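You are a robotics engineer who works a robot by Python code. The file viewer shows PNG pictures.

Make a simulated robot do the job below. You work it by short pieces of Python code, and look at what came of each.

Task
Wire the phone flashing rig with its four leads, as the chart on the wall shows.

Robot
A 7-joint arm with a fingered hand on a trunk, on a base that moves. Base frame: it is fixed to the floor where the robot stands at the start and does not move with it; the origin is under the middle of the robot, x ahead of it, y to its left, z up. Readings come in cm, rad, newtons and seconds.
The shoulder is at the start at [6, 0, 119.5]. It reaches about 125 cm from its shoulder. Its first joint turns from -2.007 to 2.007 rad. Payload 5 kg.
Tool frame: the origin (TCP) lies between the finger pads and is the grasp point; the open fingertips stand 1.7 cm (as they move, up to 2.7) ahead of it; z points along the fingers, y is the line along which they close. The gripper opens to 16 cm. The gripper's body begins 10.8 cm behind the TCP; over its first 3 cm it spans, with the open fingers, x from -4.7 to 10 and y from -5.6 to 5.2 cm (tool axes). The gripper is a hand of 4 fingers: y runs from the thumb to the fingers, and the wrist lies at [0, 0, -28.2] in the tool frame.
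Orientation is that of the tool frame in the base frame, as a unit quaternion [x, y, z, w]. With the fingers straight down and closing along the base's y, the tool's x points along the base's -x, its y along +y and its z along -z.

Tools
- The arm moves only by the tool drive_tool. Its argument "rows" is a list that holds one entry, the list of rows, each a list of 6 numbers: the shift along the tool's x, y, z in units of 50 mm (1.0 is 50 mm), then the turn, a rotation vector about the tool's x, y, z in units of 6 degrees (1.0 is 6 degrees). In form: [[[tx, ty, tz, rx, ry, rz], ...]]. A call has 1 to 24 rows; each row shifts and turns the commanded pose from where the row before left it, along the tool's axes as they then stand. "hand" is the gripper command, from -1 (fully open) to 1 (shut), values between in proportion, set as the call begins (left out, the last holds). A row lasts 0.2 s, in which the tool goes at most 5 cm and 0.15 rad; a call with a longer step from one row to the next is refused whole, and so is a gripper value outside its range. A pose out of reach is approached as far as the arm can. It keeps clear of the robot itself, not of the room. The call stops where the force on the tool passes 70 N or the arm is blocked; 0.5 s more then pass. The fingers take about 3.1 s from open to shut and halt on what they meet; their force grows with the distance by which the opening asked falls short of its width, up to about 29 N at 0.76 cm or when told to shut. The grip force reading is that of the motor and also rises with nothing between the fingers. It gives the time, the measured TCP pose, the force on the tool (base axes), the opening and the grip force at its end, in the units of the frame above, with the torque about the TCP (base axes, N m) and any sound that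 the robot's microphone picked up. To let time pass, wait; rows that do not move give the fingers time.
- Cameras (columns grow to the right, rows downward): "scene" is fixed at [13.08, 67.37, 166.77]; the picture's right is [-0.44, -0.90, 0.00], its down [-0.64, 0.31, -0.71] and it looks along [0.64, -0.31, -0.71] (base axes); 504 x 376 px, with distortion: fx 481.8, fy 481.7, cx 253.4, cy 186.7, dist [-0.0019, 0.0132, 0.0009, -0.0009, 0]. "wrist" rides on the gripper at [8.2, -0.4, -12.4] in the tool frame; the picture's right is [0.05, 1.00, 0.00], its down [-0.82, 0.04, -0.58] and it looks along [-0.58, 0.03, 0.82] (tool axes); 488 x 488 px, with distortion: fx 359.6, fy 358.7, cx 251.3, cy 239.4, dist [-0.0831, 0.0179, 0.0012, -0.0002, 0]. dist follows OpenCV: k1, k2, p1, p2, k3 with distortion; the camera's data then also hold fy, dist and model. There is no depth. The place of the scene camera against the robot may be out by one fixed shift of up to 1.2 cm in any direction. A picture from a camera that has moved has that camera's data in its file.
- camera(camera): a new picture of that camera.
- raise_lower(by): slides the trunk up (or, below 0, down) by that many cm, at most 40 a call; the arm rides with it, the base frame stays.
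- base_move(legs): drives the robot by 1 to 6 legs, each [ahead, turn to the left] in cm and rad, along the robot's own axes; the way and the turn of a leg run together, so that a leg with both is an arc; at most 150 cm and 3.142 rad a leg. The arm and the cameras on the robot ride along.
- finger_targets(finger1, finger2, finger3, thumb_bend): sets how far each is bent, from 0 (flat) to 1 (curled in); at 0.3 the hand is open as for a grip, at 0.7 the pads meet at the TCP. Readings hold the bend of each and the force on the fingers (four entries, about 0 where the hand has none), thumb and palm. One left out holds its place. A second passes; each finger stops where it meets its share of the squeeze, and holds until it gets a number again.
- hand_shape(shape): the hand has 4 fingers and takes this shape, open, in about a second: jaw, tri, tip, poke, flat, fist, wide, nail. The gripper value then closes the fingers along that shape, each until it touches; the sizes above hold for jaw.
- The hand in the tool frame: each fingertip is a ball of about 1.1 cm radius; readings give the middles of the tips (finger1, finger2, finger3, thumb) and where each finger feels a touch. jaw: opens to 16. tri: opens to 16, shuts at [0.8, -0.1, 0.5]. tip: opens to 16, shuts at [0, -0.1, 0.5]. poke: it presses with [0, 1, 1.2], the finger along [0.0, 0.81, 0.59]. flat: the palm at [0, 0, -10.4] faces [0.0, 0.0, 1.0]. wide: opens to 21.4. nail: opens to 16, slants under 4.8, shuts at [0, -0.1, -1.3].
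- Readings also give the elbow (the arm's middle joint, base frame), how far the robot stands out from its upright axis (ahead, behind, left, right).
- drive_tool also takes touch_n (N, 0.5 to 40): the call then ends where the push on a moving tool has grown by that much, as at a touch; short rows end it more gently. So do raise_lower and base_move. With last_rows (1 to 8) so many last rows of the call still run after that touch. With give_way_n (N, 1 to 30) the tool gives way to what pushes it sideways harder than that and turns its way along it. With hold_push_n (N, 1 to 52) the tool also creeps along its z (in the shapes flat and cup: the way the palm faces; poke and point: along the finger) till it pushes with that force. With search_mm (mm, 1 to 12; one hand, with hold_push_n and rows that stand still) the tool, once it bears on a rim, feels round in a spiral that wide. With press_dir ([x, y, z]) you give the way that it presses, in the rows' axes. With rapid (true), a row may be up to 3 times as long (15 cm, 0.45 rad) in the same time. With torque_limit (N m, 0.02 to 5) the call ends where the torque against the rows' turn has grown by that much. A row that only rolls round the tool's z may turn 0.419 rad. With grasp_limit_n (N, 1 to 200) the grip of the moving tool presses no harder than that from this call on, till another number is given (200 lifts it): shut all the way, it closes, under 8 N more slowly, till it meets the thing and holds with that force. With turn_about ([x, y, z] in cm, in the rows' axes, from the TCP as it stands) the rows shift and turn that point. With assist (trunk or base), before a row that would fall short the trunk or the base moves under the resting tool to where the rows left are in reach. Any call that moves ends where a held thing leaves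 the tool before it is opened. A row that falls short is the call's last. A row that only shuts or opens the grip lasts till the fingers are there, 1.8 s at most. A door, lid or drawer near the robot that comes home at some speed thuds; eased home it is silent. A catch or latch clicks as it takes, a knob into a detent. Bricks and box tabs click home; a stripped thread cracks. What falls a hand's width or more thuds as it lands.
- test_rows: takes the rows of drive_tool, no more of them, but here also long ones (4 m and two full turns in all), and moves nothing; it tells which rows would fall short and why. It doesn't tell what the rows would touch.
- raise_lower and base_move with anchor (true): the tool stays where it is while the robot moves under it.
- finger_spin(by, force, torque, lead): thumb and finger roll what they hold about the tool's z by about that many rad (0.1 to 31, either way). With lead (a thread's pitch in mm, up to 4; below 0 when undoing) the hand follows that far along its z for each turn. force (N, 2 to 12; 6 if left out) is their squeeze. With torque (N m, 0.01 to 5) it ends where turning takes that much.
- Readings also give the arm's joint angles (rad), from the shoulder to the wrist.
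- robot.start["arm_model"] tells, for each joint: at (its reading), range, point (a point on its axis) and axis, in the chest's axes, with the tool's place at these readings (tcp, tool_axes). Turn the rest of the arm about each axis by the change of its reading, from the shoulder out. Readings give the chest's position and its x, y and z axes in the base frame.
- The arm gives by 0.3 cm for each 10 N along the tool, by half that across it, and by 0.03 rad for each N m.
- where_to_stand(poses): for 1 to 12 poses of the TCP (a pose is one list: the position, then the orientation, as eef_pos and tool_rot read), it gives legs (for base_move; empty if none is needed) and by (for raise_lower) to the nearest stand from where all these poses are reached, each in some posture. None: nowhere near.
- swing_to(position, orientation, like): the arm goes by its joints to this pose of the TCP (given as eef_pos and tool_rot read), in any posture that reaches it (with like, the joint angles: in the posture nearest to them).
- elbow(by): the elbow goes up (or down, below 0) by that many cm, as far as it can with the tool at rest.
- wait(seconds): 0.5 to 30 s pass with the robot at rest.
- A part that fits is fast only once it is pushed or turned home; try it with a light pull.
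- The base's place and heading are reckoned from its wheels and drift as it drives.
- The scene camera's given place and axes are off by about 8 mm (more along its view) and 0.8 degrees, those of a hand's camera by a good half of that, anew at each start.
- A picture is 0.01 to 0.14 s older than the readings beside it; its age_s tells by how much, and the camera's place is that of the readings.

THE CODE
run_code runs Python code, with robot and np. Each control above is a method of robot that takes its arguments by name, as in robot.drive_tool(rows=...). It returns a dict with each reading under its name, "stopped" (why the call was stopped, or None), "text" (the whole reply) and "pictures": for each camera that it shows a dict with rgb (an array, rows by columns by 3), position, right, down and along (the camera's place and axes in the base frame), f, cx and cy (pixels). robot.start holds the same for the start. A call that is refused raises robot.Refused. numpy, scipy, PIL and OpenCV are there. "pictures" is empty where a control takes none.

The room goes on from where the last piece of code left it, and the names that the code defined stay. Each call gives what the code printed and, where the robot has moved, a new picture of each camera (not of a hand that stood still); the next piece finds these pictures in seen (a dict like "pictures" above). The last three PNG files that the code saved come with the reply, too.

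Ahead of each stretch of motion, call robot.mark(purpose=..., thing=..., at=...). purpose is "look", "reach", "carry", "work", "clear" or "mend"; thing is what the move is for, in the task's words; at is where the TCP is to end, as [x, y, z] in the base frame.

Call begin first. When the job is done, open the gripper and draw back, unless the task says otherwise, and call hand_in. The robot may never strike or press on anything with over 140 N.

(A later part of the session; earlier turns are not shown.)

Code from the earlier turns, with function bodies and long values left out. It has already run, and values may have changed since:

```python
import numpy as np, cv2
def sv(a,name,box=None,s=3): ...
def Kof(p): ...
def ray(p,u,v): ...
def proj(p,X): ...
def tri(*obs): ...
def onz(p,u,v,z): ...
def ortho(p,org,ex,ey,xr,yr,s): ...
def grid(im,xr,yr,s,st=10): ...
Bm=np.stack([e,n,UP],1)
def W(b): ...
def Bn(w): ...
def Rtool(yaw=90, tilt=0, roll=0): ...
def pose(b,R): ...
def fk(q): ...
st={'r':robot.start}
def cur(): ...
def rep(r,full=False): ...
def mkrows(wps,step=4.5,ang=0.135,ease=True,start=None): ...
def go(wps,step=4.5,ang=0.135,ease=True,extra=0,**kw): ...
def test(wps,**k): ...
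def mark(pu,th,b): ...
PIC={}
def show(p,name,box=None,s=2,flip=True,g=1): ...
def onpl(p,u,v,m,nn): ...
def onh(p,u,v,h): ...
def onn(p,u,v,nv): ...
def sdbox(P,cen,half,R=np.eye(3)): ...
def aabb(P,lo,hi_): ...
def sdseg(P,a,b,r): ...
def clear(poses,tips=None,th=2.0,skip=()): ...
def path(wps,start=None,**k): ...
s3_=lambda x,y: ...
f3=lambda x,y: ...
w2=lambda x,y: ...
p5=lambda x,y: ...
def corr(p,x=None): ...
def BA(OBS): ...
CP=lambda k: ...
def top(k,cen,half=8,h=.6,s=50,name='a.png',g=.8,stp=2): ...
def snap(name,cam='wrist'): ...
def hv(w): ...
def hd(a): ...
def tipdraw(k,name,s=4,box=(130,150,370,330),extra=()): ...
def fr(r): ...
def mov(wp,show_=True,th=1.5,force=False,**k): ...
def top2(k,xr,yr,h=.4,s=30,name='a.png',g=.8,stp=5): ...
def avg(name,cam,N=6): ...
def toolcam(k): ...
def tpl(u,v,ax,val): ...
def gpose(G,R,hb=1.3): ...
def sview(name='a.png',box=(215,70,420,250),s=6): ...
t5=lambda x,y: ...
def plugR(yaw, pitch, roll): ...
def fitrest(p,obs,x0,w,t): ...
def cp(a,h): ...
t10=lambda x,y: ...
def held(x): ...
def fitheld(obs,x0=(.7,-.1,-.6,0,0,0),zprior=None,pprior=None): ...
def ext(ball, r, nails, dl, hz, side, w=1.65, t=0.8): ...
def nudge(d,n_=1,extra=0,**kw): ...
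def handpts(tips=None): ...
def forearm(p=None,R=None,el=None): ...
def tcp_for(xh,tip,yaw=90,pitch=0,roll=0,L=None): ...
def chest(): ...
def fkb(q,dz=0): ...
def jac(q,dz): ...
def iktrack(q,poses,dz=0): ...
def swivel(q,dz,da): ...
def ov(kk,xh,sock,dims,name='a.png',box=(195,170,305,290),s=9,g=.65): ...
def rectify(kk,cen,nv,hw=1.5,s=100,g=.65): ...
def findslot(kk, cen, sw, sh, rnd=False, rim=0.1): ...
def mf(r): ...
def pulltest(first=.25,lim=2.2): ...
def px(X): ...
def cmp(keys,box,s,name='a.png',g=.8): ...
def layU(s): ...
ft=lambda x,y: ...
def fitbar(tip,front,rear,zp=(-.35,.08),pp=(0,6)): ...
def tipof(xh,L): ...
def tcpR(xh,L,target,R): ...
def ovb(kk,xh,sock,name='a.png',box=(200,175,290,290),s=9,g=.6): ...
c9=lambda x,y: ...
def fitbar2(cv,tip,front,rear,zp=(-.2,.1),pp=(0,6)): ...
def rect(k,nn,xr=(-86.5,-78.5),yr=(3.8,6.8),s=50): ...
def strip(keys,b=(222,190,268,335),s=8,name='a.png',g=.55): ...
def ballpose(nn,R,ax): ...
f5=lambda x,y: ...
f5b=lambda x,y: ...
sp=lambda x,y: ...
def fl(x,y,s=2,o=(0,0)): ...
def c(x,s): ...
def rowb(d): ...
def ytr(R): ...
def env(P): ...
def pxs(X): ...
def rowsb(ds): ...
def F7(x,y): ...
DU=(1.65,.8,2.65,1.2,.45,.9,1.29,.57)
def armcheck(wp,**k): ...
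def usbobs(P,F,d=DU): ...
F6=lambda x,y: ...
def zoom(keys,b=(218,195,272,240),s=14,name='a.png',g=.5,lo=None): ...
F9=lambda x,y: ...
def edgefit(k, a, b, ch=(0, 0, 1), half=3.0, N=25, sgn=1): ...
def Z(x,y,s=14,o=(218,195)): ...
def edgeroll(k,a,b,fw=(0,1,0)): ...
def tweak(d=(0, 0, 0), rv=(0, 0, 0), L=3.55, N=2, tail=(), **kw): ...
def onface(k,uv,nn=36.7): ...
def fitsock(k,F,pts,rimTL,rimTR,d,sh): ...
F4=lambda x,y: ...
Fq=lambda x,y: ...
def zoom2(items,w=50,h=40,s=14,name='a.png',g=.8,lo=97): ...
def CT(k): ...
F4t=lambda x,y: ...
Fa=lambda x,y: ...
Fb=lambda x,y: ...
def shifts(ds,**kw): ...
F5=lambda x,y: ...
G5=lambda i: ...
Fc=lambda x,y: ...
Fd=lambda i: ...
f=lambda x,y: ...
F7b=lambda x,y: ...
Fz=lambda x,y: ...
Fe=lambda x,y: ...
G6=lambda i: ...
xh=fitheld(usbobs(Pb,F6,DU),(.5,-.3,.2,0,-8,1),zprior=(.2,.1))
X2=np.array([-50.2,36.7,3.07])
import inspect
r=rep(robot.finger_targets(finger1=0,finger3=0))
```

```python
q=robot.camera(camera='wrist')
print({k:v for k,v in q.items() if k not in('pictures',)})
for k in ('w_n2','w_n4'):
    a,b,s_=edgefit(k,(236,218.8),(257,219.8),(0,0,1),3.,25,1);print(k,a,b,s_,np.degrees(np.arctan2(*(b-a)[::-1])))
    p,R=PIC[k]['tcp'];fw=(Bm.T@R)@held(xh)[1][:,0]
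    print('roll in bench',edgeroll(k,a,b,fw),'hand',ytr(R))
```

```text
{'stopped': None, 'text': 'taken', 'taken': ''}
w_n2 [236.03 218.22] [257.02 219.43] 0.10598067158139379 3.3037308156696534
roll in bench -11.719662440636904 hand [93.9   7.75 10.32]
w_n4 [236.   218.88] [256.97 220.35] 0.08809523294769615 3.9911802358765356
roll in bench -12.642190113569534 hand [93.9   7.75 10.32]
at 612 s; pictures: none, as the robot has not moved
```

```python
P_={'tTL':(1078,207),'tTR':(1257,217),'fTL':(1050,279),'rBL':(1018,680),'rBR':(1284,696)}
xh2=fitheld(usbobs({k:P_[k] for k in('tTL','tTR','rBL','rBR')},F7),xh,(0.22,.05))
print(xh2)
xh=np.array([0.49,-0.28,0.3,0.4,-8.5,1.8])
ov('w_n4',xh,X2,DU,'a.png',box=(190,170,310,300),s=7)
TF=np.array([[3,12.54,-1.63],[.05,1.21,-1.06],[-3,12.54,-1.63],[.05,-1.73,-1.3]])
for yaw in (94,96,98):
  for pit in (0,3):
    for rl in (0,2,4):
        for sl in (0.3,):
            p,R=tcp_for(xh,X2+[0,.45+sl,0],yaw,pit,rl,3.55)
            print(yaw,pit,rl,np.round(p,2),np.round(ytr(R),1),clear([(p,R)],TF,1.5))
```

```text
held [ 0.64 -0.31  0.14  1.08 -8.61  2.51] sd [0.04 0.03 0.06 0.66 0.75 2.14] rms 0.41089706301624845
[ 0.64 -0.31  0.14  1.08 -8.61  2.51]
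94 0 0 [-50.27  34.33   3.43] [93.6  8.5 -1.7] {'flasher': (-0.66, 'f3', 0), 'computer': (-0.17, 'f3', 0), 'pHOST': (0.57, 'f3', 0), 'pUSB1': (0.77, 'f2', 0)}
94 0 2 [-50.26  34.33   3.44] [93.6  8.5  0.3] {'flasher': (-0.66, 'f3', 0), 'computer': (-0.26, 'f3', 0), 'pHOST': (1.02, 'f3', 0), 'pUSB1': (0.91, 'f2', 0)}
94 0 4 [-50.24  34.33   3.45] [93.6  8.5  2.3] {'flasher': (-0.67, 'f3', 0), 'computer': (-0.19, 'f3', 0), 'pHOST': (1.47, 'f3', 0), 'pUSB1': (1.06, 'f2', 0)}
94 3 0 [-50.27  34.32   3.27] [93.5 11.5 -1.7] {'flasher': (-0.55, 'f3', 0), 'computer': (0.03, 'f3', 0), 'pHOST': (0.56, 'f3', 0), 'pUSB1': (0.65, 'f2', 0)}
94 3 2 [-50.26  34.32   3.28] [93.6 11.5  0.3] {'flasher': (-0.53, 'f3', 0), 'computer': (-0.04, 'f3', 0), 'pHOST': (1.0, 'f3', 0), 'pUSB1': (0.79, 'f2', 0)}
94 3 4 [-50.24  34.32   3.29] [93.7 11.5  2.3] {'flasher': (-0.52, 'f3', 0), 'computer': (0.02, 'f3', 0), 'pHOST': (1.45, 'f3', 0), 'pUSB1': (0.94, 'f2', 0)}
96 0 0 [-50.16  34.33   3.43] [95.6  8.5 -1.7] {'flasher': (-0.21, 'f3', 0), 'computer': (0.07, 'f3', 0), 'pHOST': (0.57, 'f3', 0), 'pUSB1': (0.87, 'f2', 0)}
96 0 2 [-50.15  34.33   3.44] [95.6  8.5  0.3] {'flasher': (-0.22, 'f3', 0), 'computer': (0.0, 'f3', 0), 'pHOST': (1.02, 'f3', 0), 'pUSB1': (1.01, 'f2', 0)}
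96 0 4 [-50.14  34.33   3.45] [95.6  8.5  2.3] {'flasher': (-0.23, 'f3', 0), 'computer': (0.06, 'f3', 0), 'pHOST': (1.47, 'f3', 0), 'pUSB1': (1.15, 'f2', 0)}
96 3 0 [-50.16  34.31   3.27] [95.5 11.5 -1.7] {'flasher': (-0.11, 'f3', 0), 'computer': (0.3, 'f3', 0), 'pHOST': (0.56, 'f3', 0), 'pUSB1': (0.77, 'f2', 0)}
96 3 2 [-50.15  34.32   3.28] [95.6 11.5  0.3] {'flasher': (-0.09, 'f3', 0), 'computer': (0.25, 'f3', 0), 'pHOST': (1.0, 'f3', 0), 'pUSB1': (0.91, 'f2', 0)}
96 3 4 [-50.13  34.32   3.29] [95.7 11.5  2.3] {'flasher': (-0.08, 'f3', 0), 'computer': (0.3, 'f3', 0), 'pHOST': (1.45, 'f3', 0), 'pUSB1': (1.05, 'f2', 0)}
98 0 0 [-50.05  34.33   3.43] [97.6  8.5 -1.7] {'flasher': (0.23, 'f3', 0), 'computer': (0.35, 'f3', 0), 'pHOST': (0.57, 'f3', 0), 'pUSB1': (0.98, 'f2', 0)}
98 0 2 [-50.04  34.33   3.44] [97.6  8.5  0.3] {'flasher': (0.22, 'f3', 0), 'computer': (0.29, 'f3', 0), 'pHOST': (1.02, 'f3', 0), 'pUSB1': (1.12, 'f2', 0)}
98 0 4 [-50.03  34.34   3.45] [97.6  8.5  2.3] {'flasher': (0.2, 'f3', 0), 'computer': (0.34, 'f3', 0), 'pHOST': (1.47, 'f3', 0), 'pUSB1': (1.26, 'f2', 0)}
98 3 0 [-50.05  34.32   3.27] [97.5 11.5 -1.7] {'flasher': (0.34, 'f3', 0), 'computer': (0.59, 'f3', 0), 'pHOST': (0.56, 'f3', 0), 'pUSB1': (0.89, 'f2', 0)}
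98 3 2 [-50.04  34.32   3.28] [97.6 11.5  0.3] {'flasher': (0.35, 'f3', 0), 'computer': (0.56, 'f3', 0), 'pHOST': (1.0, 'f3', 0), 'pUSB1': (1.03, 'f2', 0)}
98 3 4 [-50.02  34.32   3.29] [97.7 11.5  2.3] {'flasher': (0.36, 'f3', 0), 'computer': (0.6, 'f3', 0), 'pHOST': (1.45, 'f3', 0), 'pUSB1': (1.17, 'f2', 0)}
at 612 s; pictures: a.png
```

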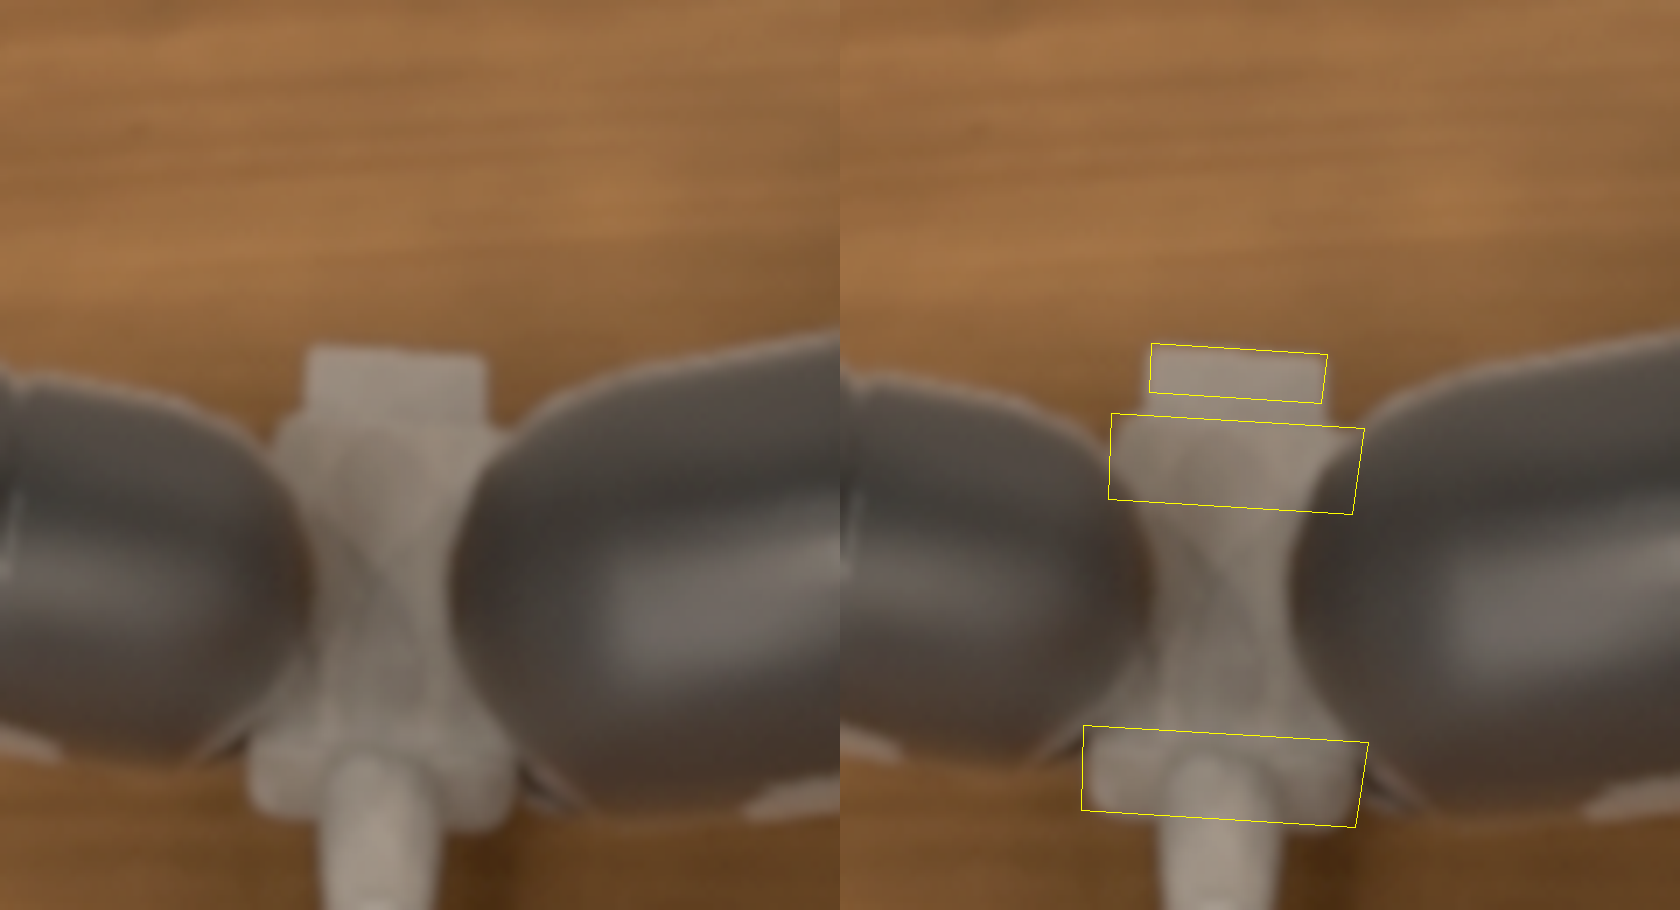

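```python
pf,Rf=tcp_for(xh,X2+[0,-.7,0],95.5,1.5,2,3.55);print(pf,ytr(Rf))
mark('carry','white lead plug to COMPUTER USB 2',pf)
wp=[((-36.5,32.5,4.3),Rtool(94.5,8,10)),((-43.5,32.4,5.4),Rtool(95.5,9,9)),((pf[0]+.3,32.6,4.3),Rtool(95.5,10,6))]
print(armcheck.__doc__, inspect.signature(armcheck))
r=mov(wp,step=2.8,touch_n=5)
if r: print(r['bend'],r['finger forces'],r['fingertips'],r['touch'])
avg('e1','wrist')
show(PIC['e1'],'a.png',None,2,True,.75)
ov('e1',xh,X2,DU,'b.png',box=(190,170,310,300),s=7)
```

```text
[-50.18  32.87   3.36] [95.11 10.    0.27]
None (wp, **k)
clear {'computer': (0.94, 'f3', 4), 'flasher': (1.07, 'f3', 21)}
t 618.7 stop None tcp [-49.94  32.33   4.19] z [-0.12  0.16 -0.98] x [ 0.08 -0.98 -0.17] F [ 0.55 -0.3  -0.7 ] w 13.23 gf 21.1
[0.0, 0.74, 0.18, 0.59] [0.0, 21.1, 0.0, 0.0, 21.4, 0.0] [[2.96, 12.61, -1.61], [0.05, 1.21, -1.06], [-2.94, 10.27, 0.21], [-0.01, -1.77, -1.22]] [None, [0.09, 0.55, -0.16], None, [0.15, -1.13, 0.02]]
at 621 s; pictures: scene, wrist, a.png, b.png
```

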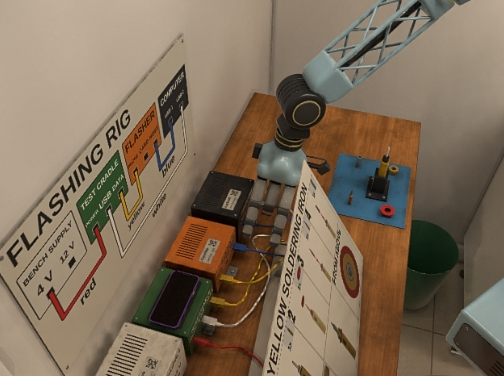

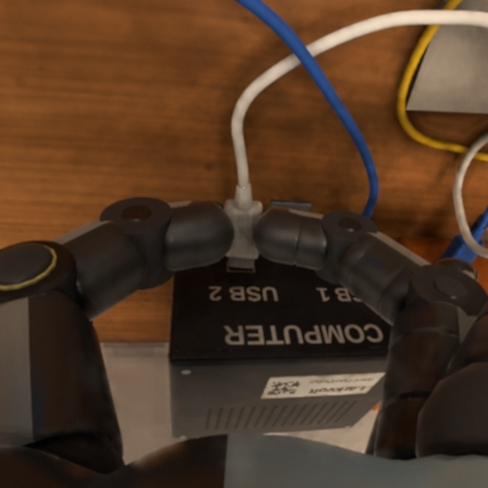

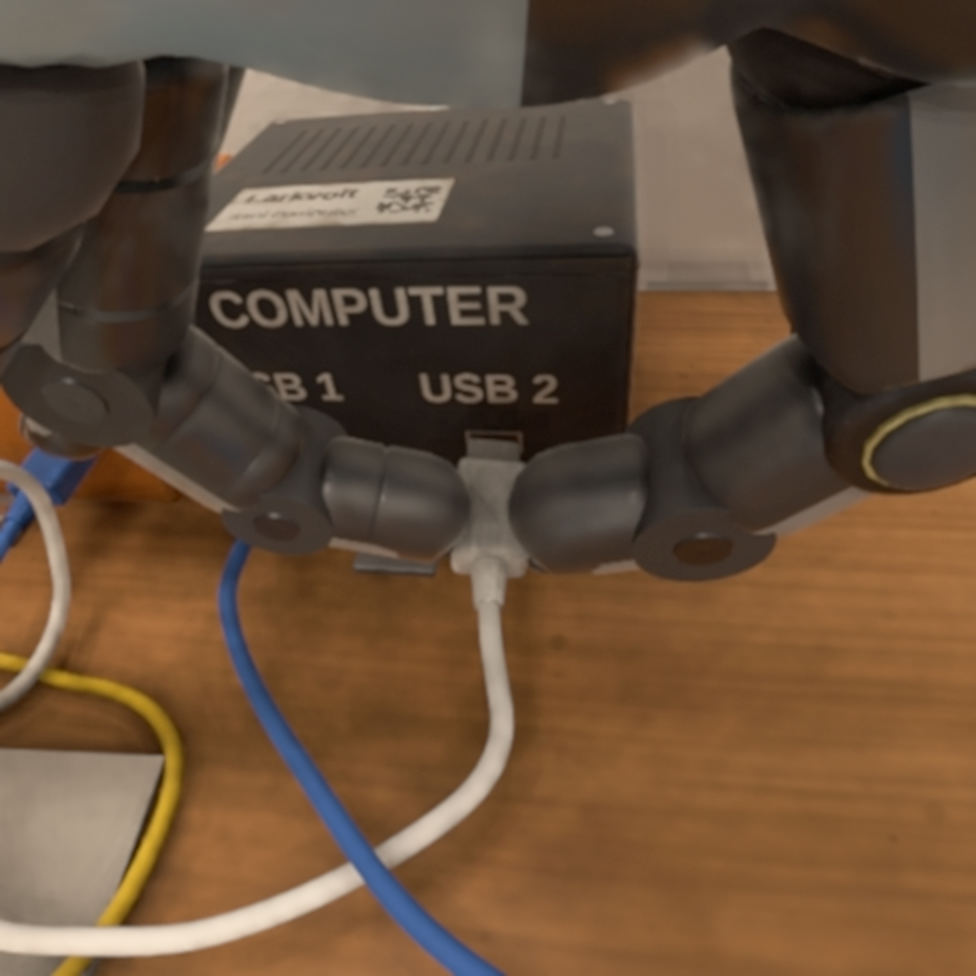

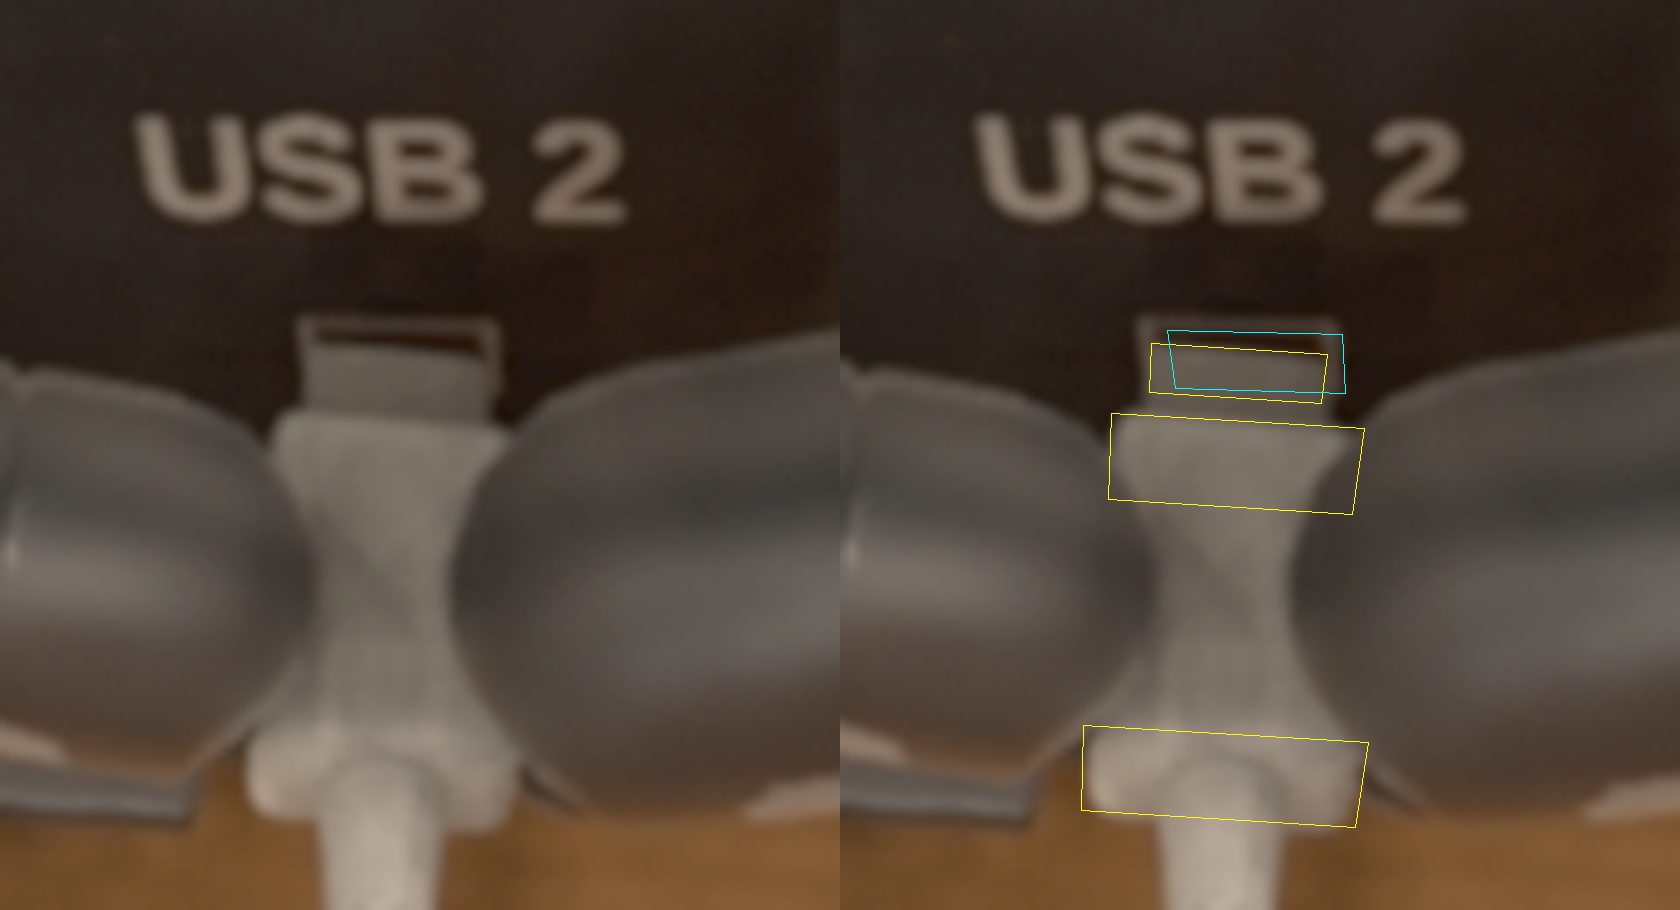

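```python
r=rep(robot.finger_targets(finger3=0))
print(r['bend'],r['finger forces'],r['fingertips'],r['touch'])
avg('se1','scene',8);avg('e2','wrist')
sv(PIC['se1']['rgb'],'a.png',(170,150,330,350),6)
show(PIC['e2'],'b.png',None,2,True,.75)
```

```text
t 625.4 stop None tcp [-49.91  32.3    4.19] z [-0.12  0.16 -0.98] x [ 0.08 -0.98 -0.17] F [ 0.46 -0.8  -0.3 ] w 13.23 gf 20.9
[0.0, 0.74, 0.18, 0.59] [0.0, 21.0, 0.0, 0.0, 21.3, 0.0] [[2.96, 12.61, -1.61], [0.05, 1.21, -1.06], [-2.94, 10.27, 0.21], [-0.01, -1.77, -1.22]] [None, [0.07, 0.49, -0.17], None, [0.04, -1.09, -0.04]]
at 630 s; pictures: scene, wrist, a.png, b.png
```

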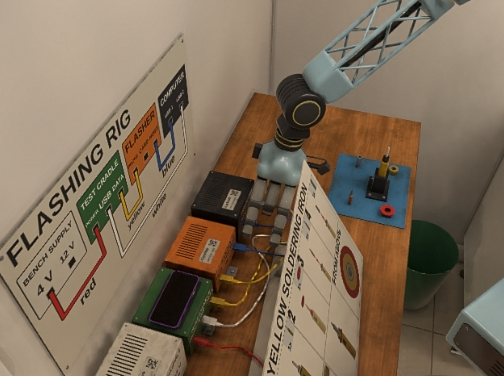

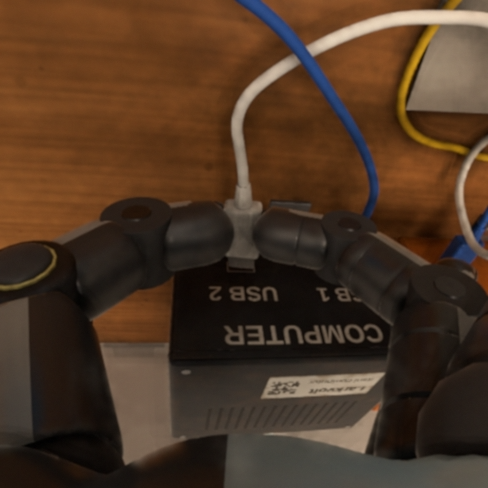

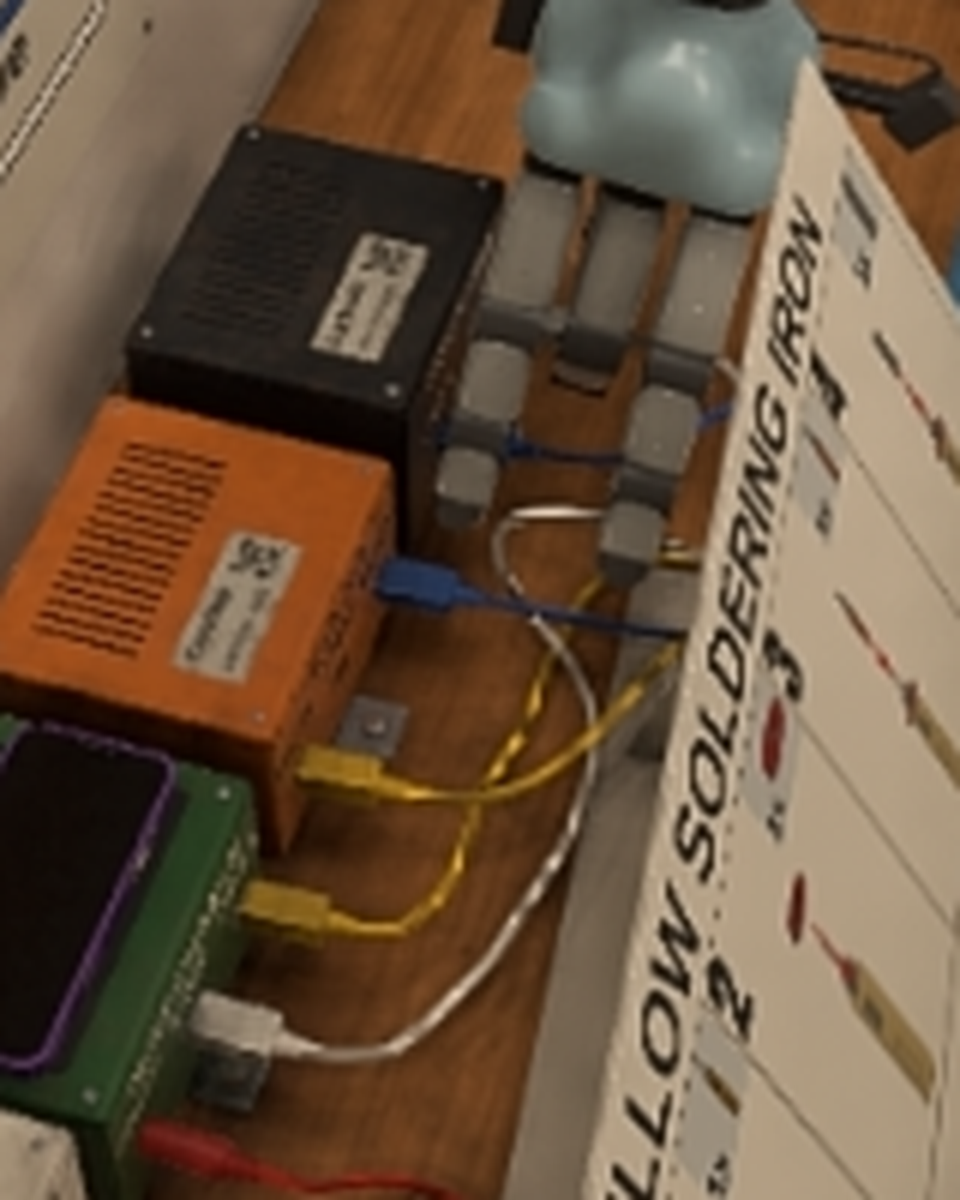

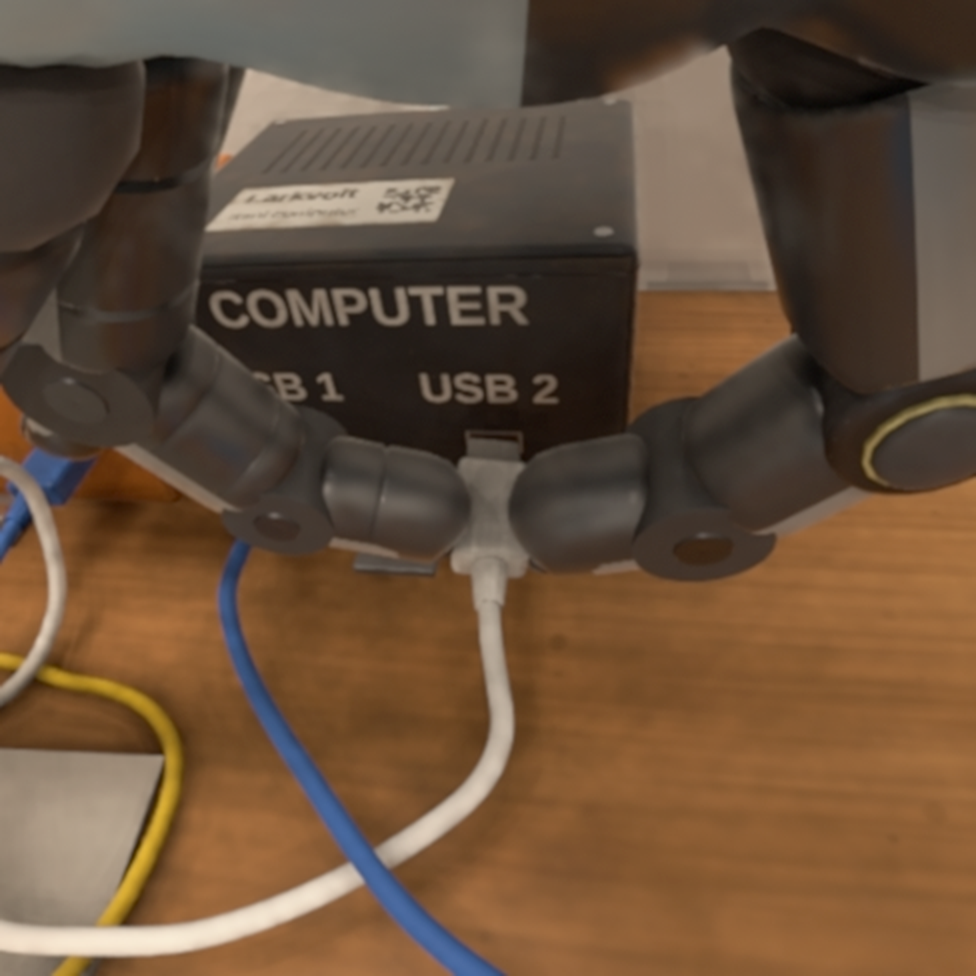

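```python
print(st['r']['text'])
r=rep(robot.finger_targets(finger1=0.01,finger3=0.01))
print(r['bend'],r['finger forces'],r['fingertips'],r['touch'])
```

```text
t: 625.4
eef_pos: [79.97, 30.12, 84.12]
tool_rot: [-0.439, 0.893, 0.087, 0.055]
contact_force: [-0.2, -0.9, -0.3]
mean force: [0.01, -0.01, -0.03]
torque: [0.0, 0.02, 0.0]
grip_width: 13.23
finger_force: 20.9
shape: fingers
bend: [0.0, 0.74, 0.18, 0.59]
finger forces: [0.0, 21.0, 0.0, 0.0, 21.3, 0.0]
fingertips: [[2.96, 12.61, -1.61], [0.05, 1.21, -1.06], [-2.94, 10.27, 0.21], [-0.01, -1.77, -1.22]]
touch: [-, [0.07, 0.49, -0.17], -, [0.04, -1.09, -0.04]]
joint angles: [0.492, 1.084, 0.948, 1.977, -1.227, 0.646, -1.152]
elbow: [67.95, -9.32, 141.01]
trunk travel left (down, up): [-55.5, 43.5]
robot x, y, heading: [18.38, 1.3, 0.157]
stands out: [72.2, 31.0, 35.0, 35.0]
chest position: [18.31, 1.43, 119.95]
chest axes: [[0.9882, 0.1528, -0.0001], [-0.1528, 0.9882, 0.0], [0.0001, 0.0001, 1.0]]
t 634.6 stop None tcp [-49.91  32.3    4.19] z [-0.12  0.16 -0.98] x [ 0.08 -0.98 -0.18] F [-0.1  -0.63 -0.4 ] w 13.01 gf 21.3
[0.03, 0.74, 0.19, 0.59] [0.0, 21.0, 0.1, 0.0, 21.1, 0.0] [[3.04, 12.32, -1.53], [0.05, 1.21, -1.06], [-3.03, 10.2, 0.2], [-0.01, -1.77, -1.22]] [None, [0.1, 0.53, -0.21], None, [0.13, -1.1, 0.05]]
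at 635 s; pictures: scene, wrist
```

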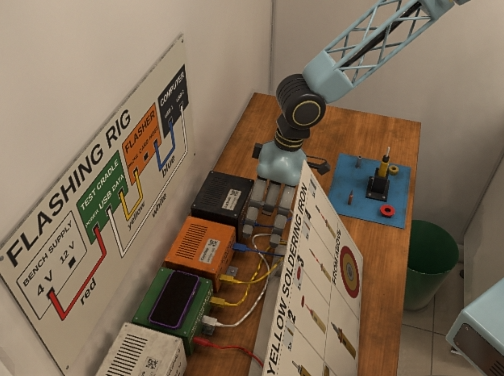

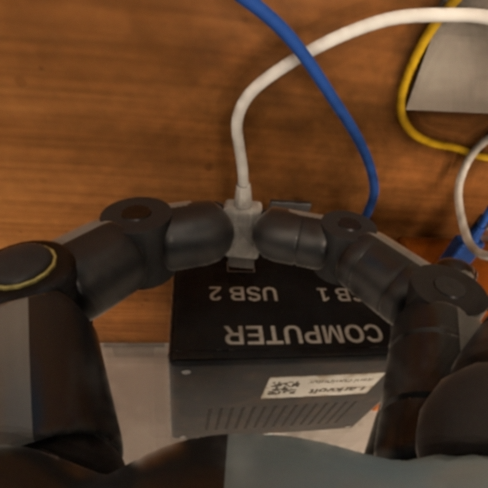

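```python
strip(['w_n2','w_n4','b17','b18','b20','b22','c11','c13'],(0,60,110,300),2,'a.png',.6)
T3=np.array([[3,12.5,-1.6],[.05,1.21,-1.06],[-3,10.25,.2],[0,-1.77,-1.22]])
for yaw in (96,98,100):
  for pit in (0,3):
    for rl in (1,3):
      for dep in (0.1,.75):
            p,R=tcp_for(xh,X2+[0,dep,0],yaw,pit,rl,3.55)
            print(yaw,pit,rl,dep,np.round(p,2),np.round(ytr(R),1),'f3',np.round(p+(Bm.T@R)@T3[2],2),clear([(p,R)],T3,1.0))
```

```text
96 0 1 0.1 [-50.16  33.68   3.44] [95.6  8.5 -0.7] f3 [-60.65  35.66   3.55] {'flasher': (-0.06, 'f3', 0), 'computer': (0.09, 'f3', 0), 'pHOST': (0.27, 'f3', 0)}
96 0 1 0.75 [-50.16  34.33   3.44] [95.6  8.5 -0.7] f3 [-60.65  36.31   3.55] {'flasher': (-0.71, 'f3', 0), 'computer': (-0.56, 'f3', 0), 'pHOST': (0.27, 'f3', 0), 'pUSB1': (0.94, 'f2', 0)}
96 0 3 0.1 [-50.14  33.68   3.45] [95.6  8.5  1.3] f3 [-60.63  35.66   3.92] {'flasher': (-0.06, 'f3', 0), 'computer': (0.07, 'f3', 0), 'pHOST': (0.37, 'f3', 0)}
96 0 3 0.75 [-50.14  34.33   3.45] [95.6  8.5  1.3] f3 [-60.63  36.31   3.92] {'flasher': (-0.71, 'f3', 0), 'computer': (-0.58, 'f3', 0), 'pHOST': (0.37, 'f3', 0)}
96 3 1 0.1 [-50.15  33.66   3.27] [95.6 11.5 -0.7] f3 [-60.65  35.64   3.55] {'flasher': (-0.04, 'f3', 0), 'computer': (0.21, 'f3', 0), 'pHOST': (0.28, 'f3', 0)}
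96 3 1 0.75 [-50.15  34.31   3.27] [95.6 11.5 -0.7] f3 [-60.65  36.29   3.55] {'flasher': (-0.69, 'f3', 0), 'computer': (-0.44, 'f3', 0), 'pHOST': (0.28, 'f3', 0), 'pUSB1': (0.84, 'f2', 0)}
96 3 3 0.1 [-50.14  33.67   3.28] [95.7 11.5  1.3] f3 [-60.62  35.62   3.91] {'flasher': (-0.02, 'f3', 0), 'computer': (0.21, 'f3', 0), 'pHOST': (0.38, 'f3', 0)}
96 3 3 0.75 [-50.14  34.32   3.28] [95.7 11.5  1.3] f3 [-60.62  36.27   3.91] {'flasher': (-0.67, 'f3', 0), 'computer': (-0.44, 'f3', 0), 'pHOST': (0.38, 'f3', 0), 'pUSB1': (0.98, 'f2', 0)}
98 0 1 0.1 [-50.05  33.68   3.44] [97.6  8.5 -0.7] f3 [-60.61  35.3    3.55] {'flasher': (0.3, 'f3', 0), 'computer': (0.41, 'f3', 0), 'pHOST': (0.32, 'f3', 0)}
98 0 1 0.75 [-50.05  34.33   3.44] [97.6  8.5 -0.7] f3 [-60.61  35.95   3.55] {'flasher': (-0.35, 'f3', 0), 'computer': (-0.24, 'f3', 0), 'pHOST': (0.32, 'f3', 0)}
98 0 3 0.1 [-50.03  33.69   3.45] [97.6  8.5  1.3] f3 [-60.58  35.3    3.92] {'flasher': (0.3, 'f3', 0), 'computer': (0.4, 'f3', 0), 'pHOST': (0.42, 'f3', 0)}
98 0 3 0.75 [-50.03  34.34   3.45] [97.6  8.5  1.3] f3 [-60.58  35.95   3.92] {'flasher': (-0.35, 'f3', 0), 'computer': (-0.25, 'f3', 0), 'pHOST': (0.42, 'f3', 0)}
98 3 1 0.1 [-50.04  33.67   3.27] [97.6 11.5 -0.7] f3 [-60.6   35.27   3.55] {'flasher': (0.33, 'f3', 0), 'computer': (0.53, 'f3', 0), 'pHOST': (0.32, 'f3', 0)}
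98 3 1 0.75 [-50.04  34.32   3.27] [97.6 11.5 -0.7] f3 [-60.6   35.92   3.55] {'flasher': (-0.32, 'f3', 0), 'computer': (-0.12, 'f3', 0), 'pHOST': (0.32, 'f3', 0), 'pUSB1': (0.96, 'f2', 0)}
98 3 3 0.1 [-50.03  33.67   3.28] [97.7 11.5  1.3] f3 [-60.58  35.26   3.91] {'flasher': (0.34, 'f3', 0), 'computer': (0.52, 'f3', 0), 'pHOST': (0.42, 'f3', 0)}
98 3 3 0.75 [-50.03  34.32   3.28] [97.7 11.5  1.3] f3 [-60.58  35.91   3.91] {'flasher': (-0.31, 'f3', 0), 'computer': (-0.11, 'f3', 0), 'pHOST': (0.42, 'f3', 0)}
100 0 1 0.1 [-49.94  33.69   3.44] [99.6  8.5 -0.7] f3 [-60.55  34.93   3.55] {'flasher': (0.67, 'f3', 0), 'computer': (0.73, 'f3', 0), 'pHOST': (0.38, 'f3', 0)}
100 0 1 0.75 [-49.94  34.34   3.44] [99.6  8.5 -0.7] f3 [-60.55  35.58   3.55] {'flasher': (0.02, 'f3', 0), 'computer': (0.08, 'f3', 0), 'pHOST': (0.38, 'f3', 0)}
100 0 3 0.1 [-49.93  33.69   3.45] [99.6  8.5  1.3] f3 [-60.52  34.94   3.92] {'flasher': (0.66, 'f3', 0), 'computer': (0.72, 'f3', 0), 'pHOST': (0.47, 'f3', 0)}
100 0 3 0.75 [-49.93  34.34   3.45] [99.6  8.5  1.3] f3 [-60.52  35.59   3.92] {'flasher': (0.01, 'f3', 0), 'computer': (0.07, 'f3', 0), 'pHOST': (0.47, 'f3', 0)}
100 3 1 0.1 [-49.94  33.68   3.27] [99.6 11.5 -0.7] f3 [-60.54  34.91   3.55] {'flasher': (0.69, 'f3', 0), 'computer': (0.84, 'f3', 0), 'pHOST': (0.38, 'f3', 0)}
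100 3 1 0.75 [-49.94  34.33   3.27] [99.6 11.5 -0.7] f3 [-60.54  35.56   3.55] {'flasher': (0.04, 'f3', 0), 'computer': (0.21, 'f3', 0), 'pHOST': (0.38, 'f3', 0)}
100 3 3 0.1 [-49.92  33.68   3.28] [99.7 11.5  1.3] f3 [-60.52  34.9    3.91] {'flasher': (0.7, 'f3', 0), 'computer': (0.84, 'f3', 0), 'pHOST': (0.48, 'f3', 0)}
100 3 3 0.75 [-49.92  34.33   3.28] [99.7 11.5  1.3] f3 [-60.52  35.55   3.91] {'flasher': (0.05, 'f3', 0), 'computer': (0.21, 'f3', 0), 'pHOST': (0.48, 'f3', 0)}
at 635 s; pictures: a.png
```

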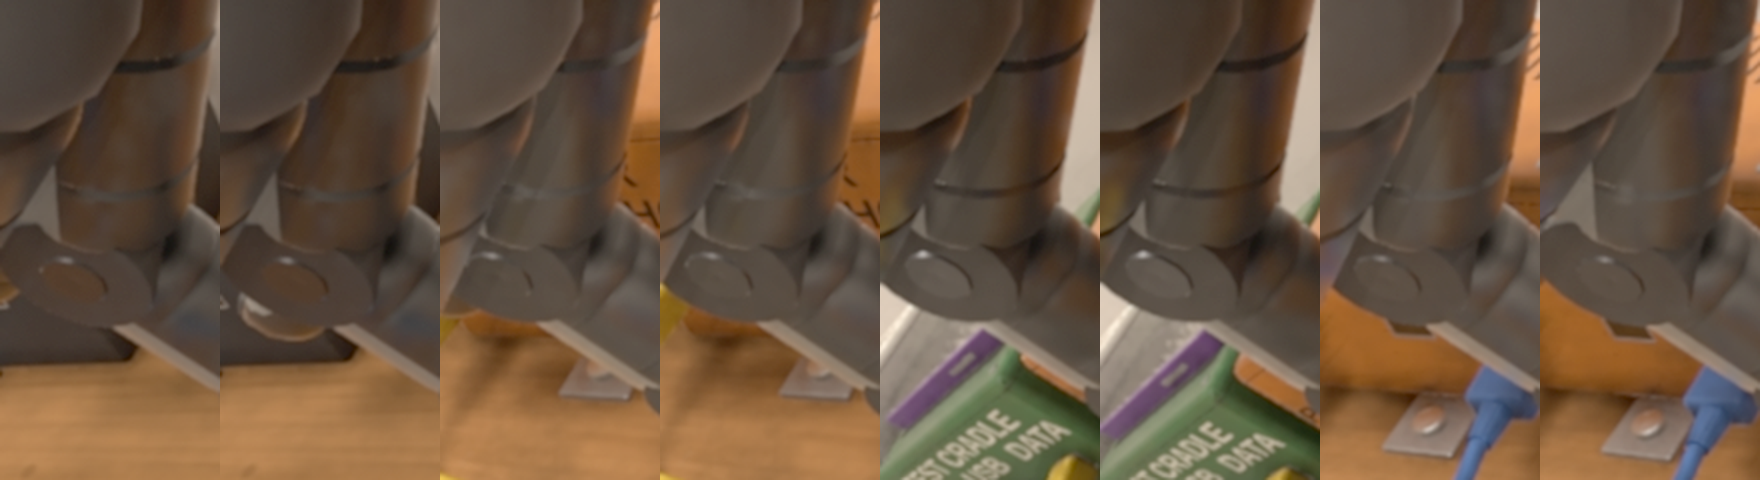

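```python
mark('mend','spare finger out of the way of the HOST plug',cur()[0])
r=rep(robot.finger_targets(finger3=0.24))
print(r['bend'],r['finger forces'],r['fingertips'],r['touch'])
r=rep(robot.finger_targets(finger1=0,finger3=0))
print(r['bend'],r['finger forces'],r['fingertips'],r['touch'])
```

```text
t 636.1 stop None tcp [-49.91  32.3    4.19] z [-0.12  0.16 -0.98] x [ 0.08 -0.98 -0.18] F [-0.04 -0.99 -0.9 ] w 12.99 gf 21.5
[0.03, 0.74, 0.19, 0.59] [0.0, 21.0, 0.0, 0.0, 21.3, 0.1] [[3.04, 12.32, -1.53], [0.05, 1.21, -1.06], [-3.03, 10.2, 0.2], [-0.01, -1.77, -1.22]] [None, [0.1, 0.47, -0.24], None, [0.06, -1.11, 0.02]]
t 637.2 stop None tcp [-49.91  32.3    4.19] z [-0.12  0.16 -0.98] x [ 0.08 -0.98 -0.18] F [0.23 0.49 0.4 ] w 13.13 gf 21.3
[0.02, 0.74, 0.19, 0.59] [0.0, 21.0, 0.0, 0.0, 21.2, 0.1] [[3.01, 12.42, -1.6], [0.05, 1.21, -1.06], [-3.03, 10.2, 0.2], [-0.01, -1.77, -1.22]] [None, [0.14, 0.5, -0.14], None, [0.09, -1.11, 0.05]]
at 637 s; pictures: scene, wrist
```

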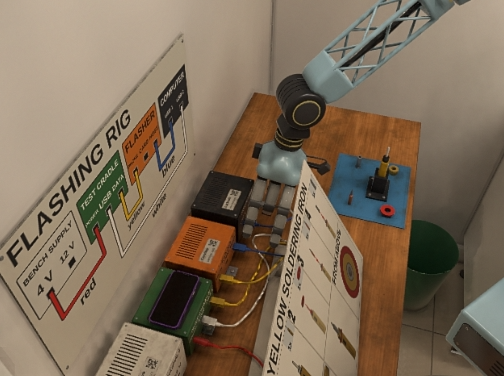

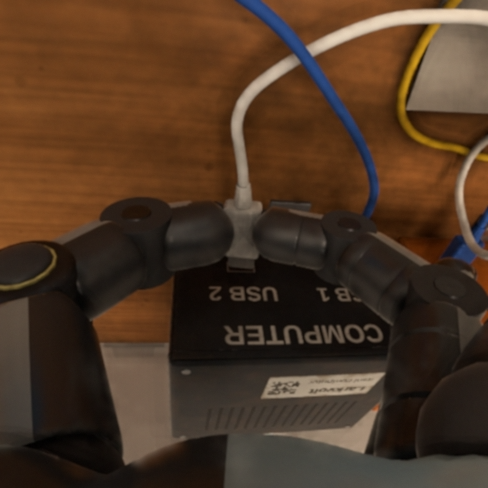

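```python
r=rep(robot.drive_tool(rows=[[[0.]*6]*2],hand=1))
print(r['shape'],r['bend'],r['finger forces'],r['fingertips'],r['touch'])
r=rep(robot.finger_targets(finger1=0,finger3=0))
print(r['bend'],r['finger forces'],r['fingertips'],r['touch'])
avg('e3','wrist')
strip(['e2','e3'],(190,190,300,335),7,'a.png',.7)
```

```text
t 642.0 stop None tcp [-49.91  32.3    4.19] z [-0.13  0.16 -0.98] x [ 0.08 -0.98 -0.17] F [-0.17 -0.7  -0.8 ] w 0.22 gf 23.8
nail [0.11, 0.74, 0.13, 0.59] [0.0, 21.2, 0.0, 0.0, 21.5, 0.1] [[3.08, 11.42, -0.69], [0.05, 1.21, -1.06], [-3.01, 11.18, -0.37], [-0.01, -1.77, -1.22]] [None, [0.15, 0.56, -0.27], None, [0.12, -1.14, 0.03]]
t 643.1 stop None tcp [-49.91  32.3    4.19] z [-0.12  0.16 -0.98] x [ 0.08 -0.98 -0.17] F [-0.28  0.01 -0.2 ] w 13.25 gf 22.3
[0.0, 0.74, 0.07, 0.6] [0.0, 21.6, 0.0, 0.1, 22.4, 0.0] [[2.96, 12.6, -1.58], [0.05, 1.21, -1.06], [-3.0, 11.77, -0.82], [0.01, -1.83, -1.13]] [None, [0.11, 0.46, -0.18], None, [0.0, -1.07, 0.1]]
at 645 s; pictures: scene, wrist, a.png
```

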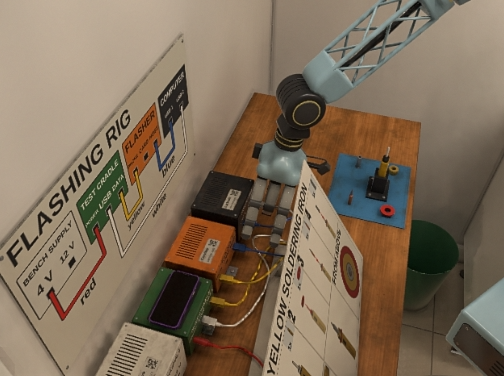

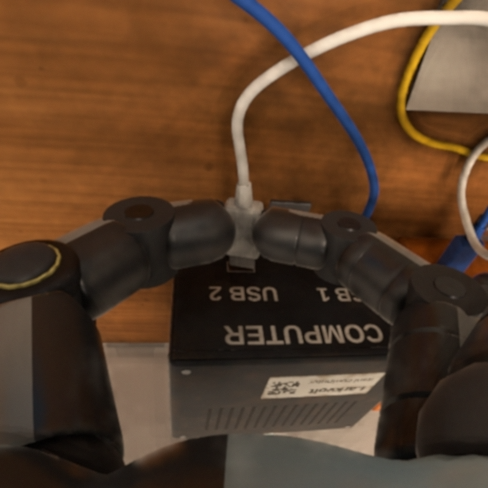

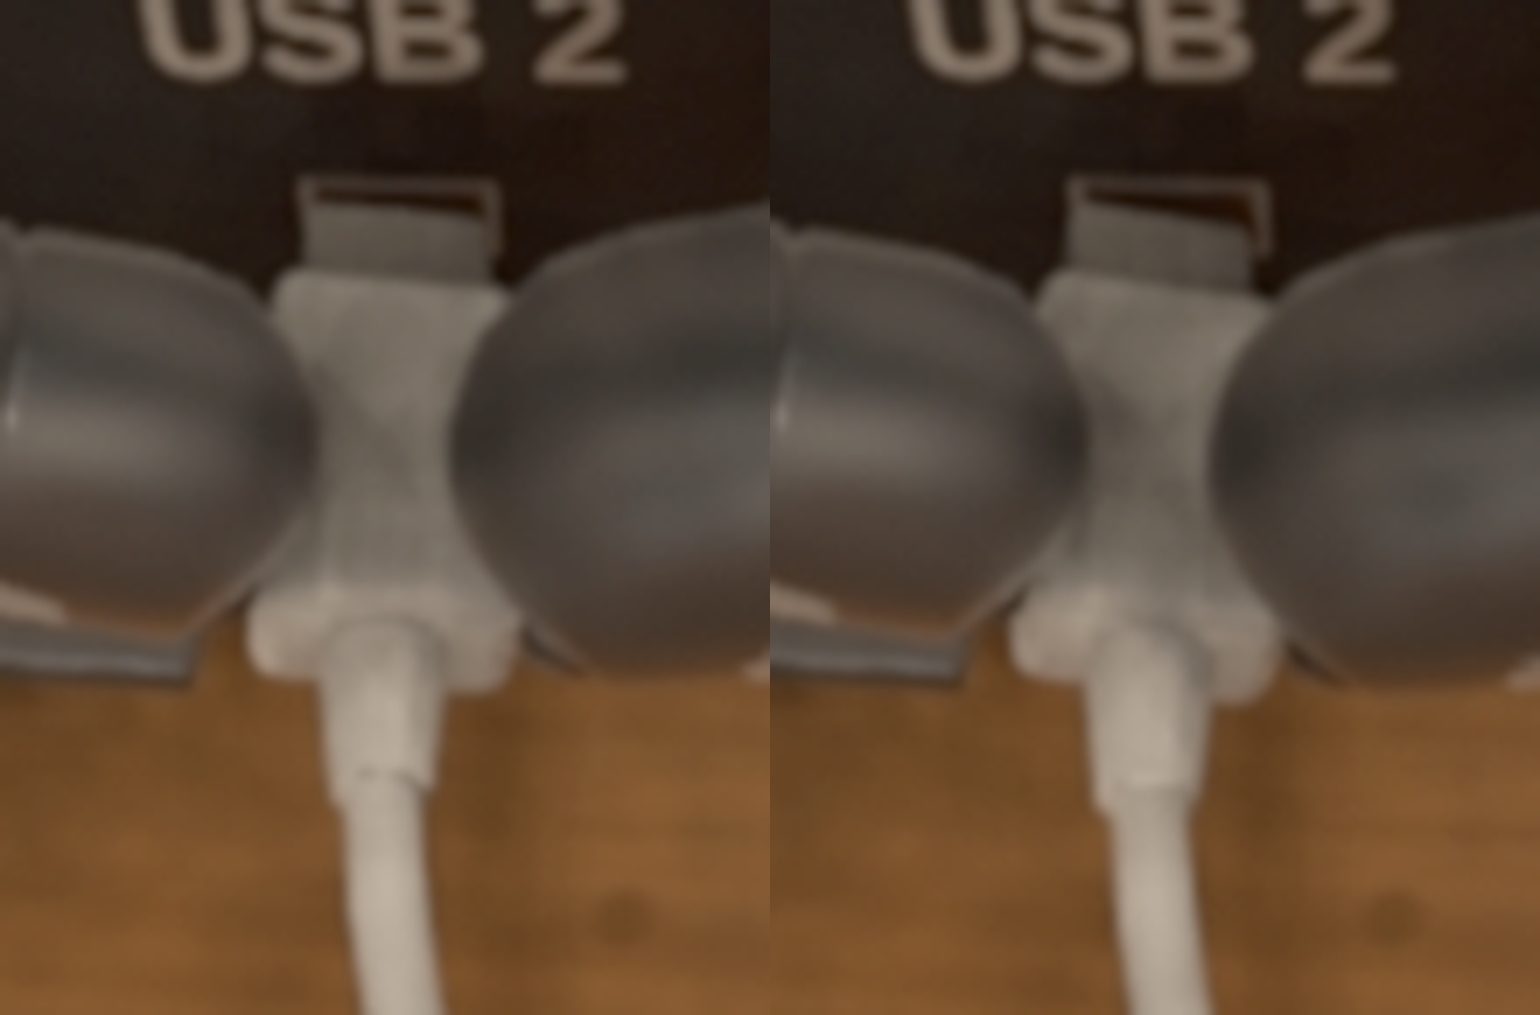

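```python
for k,(a,b) in (('e2',((236,219.0),(256,220.6))),('e3',((235,219.2),(255.5,221.8)))):
    a,b,s_=edgefit(k,a,b,(1,1,1),1.8,25,1);print(k,a,b,s_,np.degrees(np.arctan2(*(b-a)[::-1])))
    p,R=PIC[k]['tcp'];fw=(Bm.T@R)@held(xh)[1][:,0]
    print('roll in bench',edgeroll(k,a,b,fw),'hand',ytr(R))
    a,b,s_=edgefit(k,(233,229.5),(255,231.5),(1,1,1),2.5,25,1);print(k,'body',a,b,s_,np.degrees(np.arctan2(*(b-a)[::-1])),edgeroll(k,a,b,fw))
a,b,s_=edgefit('e3',(235,215.3),(259,216),(1,1,1),1.8,25,1);print('rim',a,b,edgeroll('e3',a,b))
print(onface('e3',F7(1066,176)),onface('e3',F7(1269,181)))
xh3=fitheld(usbobs({'tTL':(1070,202),'tTR':(1252,227),'rBL':(1007,675),'rBR':(1274,708)},F7),xh,(0.3,.05))
```

```text
e2 [236.03 218.66] [256.02 220.31] 0.10738018473597308 4.7201067581591865
roll in bench -9.571064549135746 hand [95.7  10.11  6.14]
e2 body [233.1  228.39] [255.09 230.53] 0.06531839036624422 5.561237285388914 -10.774247828294683
e3 [235.08 218.6 ] [255.5  221.83] 0.07502284007538004 8.981769556954173
roll in bench -15.273380223216058 hand [95.7  10.    6.19]
e3 body [233.09 228.5 ] [254.96 231.89] 0.059761297330539004 8.82016654096509 -15.247032866182083
rim [235.03 214.39] [259.03 215.03] -0.3186683771211175
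[-51.07  36.7    3.48] [-49.57  36.7    3.48]
held [ 0.64 -0.3   0.22  2.06 -8.01  9.71] sd [0.04 0.03 0.06 0.64 0.76 2.09] rms 0.3032736826946138
at 645 s; pictures: none, as the robot has not moved
```

```python
xh=np.array([0.6,-0.3,0.28,1.5,-8.2,9.2])
zoom(['e3'],(-47,36.7,8.4),8,'a.png',.6) if False else None
show(PIC['e3'],'a.png',(270,40,350,240),6,True,.6)
for uv in ((318,126),(317.5,133),(314.5,200),(315,51),(301.5,116)):
    print(uv,onface('e3',(487-uv[0],487-uv[1])))
def onh(k,uv,h):
    o,d=ray(CP(k),*uv);o=Bn(o);d=d@Bm;return o+d*(h-o[2])/d[2]
for uv in ((317,122),(315.5,52),(301.5,116)): print(uv,onh('e3',(487-uv[0],487-uv[1]),8.4))
Rt=Rtool(88.5,8,7)
o_,Rp_=held(xh)
pc=np.array([-47.25,38.0,9.75])-(Bm.T@Rt)@o_
print(pc)
wp=[((-49.4,32.4,7.8),Rtool(94,9,9)),((-48.0,34.2,10.4),Rtool(91,8,9)),(pc,Rt)]
print(clear(path(wp),th=2))
rows=mkrows(wp+[(pc+[0,0,-.8],Rtool(88.5,8,42)),((-47,33,10),Rtool(94,6,42)),((-50.4,34.6,3),Rtool(94,6,42))],step=10,ang=.4,ease=False)
print(robot.test_rows(rows=[rows])['text'])
```

```text
(318, 126) [-46.99  36.7    8.27]
(317.5, 133) [-46.99  36.7    7.96]
(314.5, 200) [-46.95  36.7    4.51]
(315, 51) [-47.23  36.7   11.16]
(301.5, 116) [-47.66  36.7    8.71]
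(317, 122) [-47.03  36.79   8.4 ]
(315.5, 52) [-47.    46.37   8.4 ]
(301.5, 116) [-47.67  37.38   8.4 ]
[-47.49  38.56  10.14]
{'flasher': (1.59, 'f3', 1), 'computer': (1.58, 'th', 12)}
every row is in reach
fingertips at the last pose, as now bent (base frame): [[72.7, 35.1, 92.6], [81.1, 32.3, 84.8], [76.9, 39.5, 91.8], [82.9, 30.9, 82.8]]
at 645 s; pictures: scene, wrist, a.png
```

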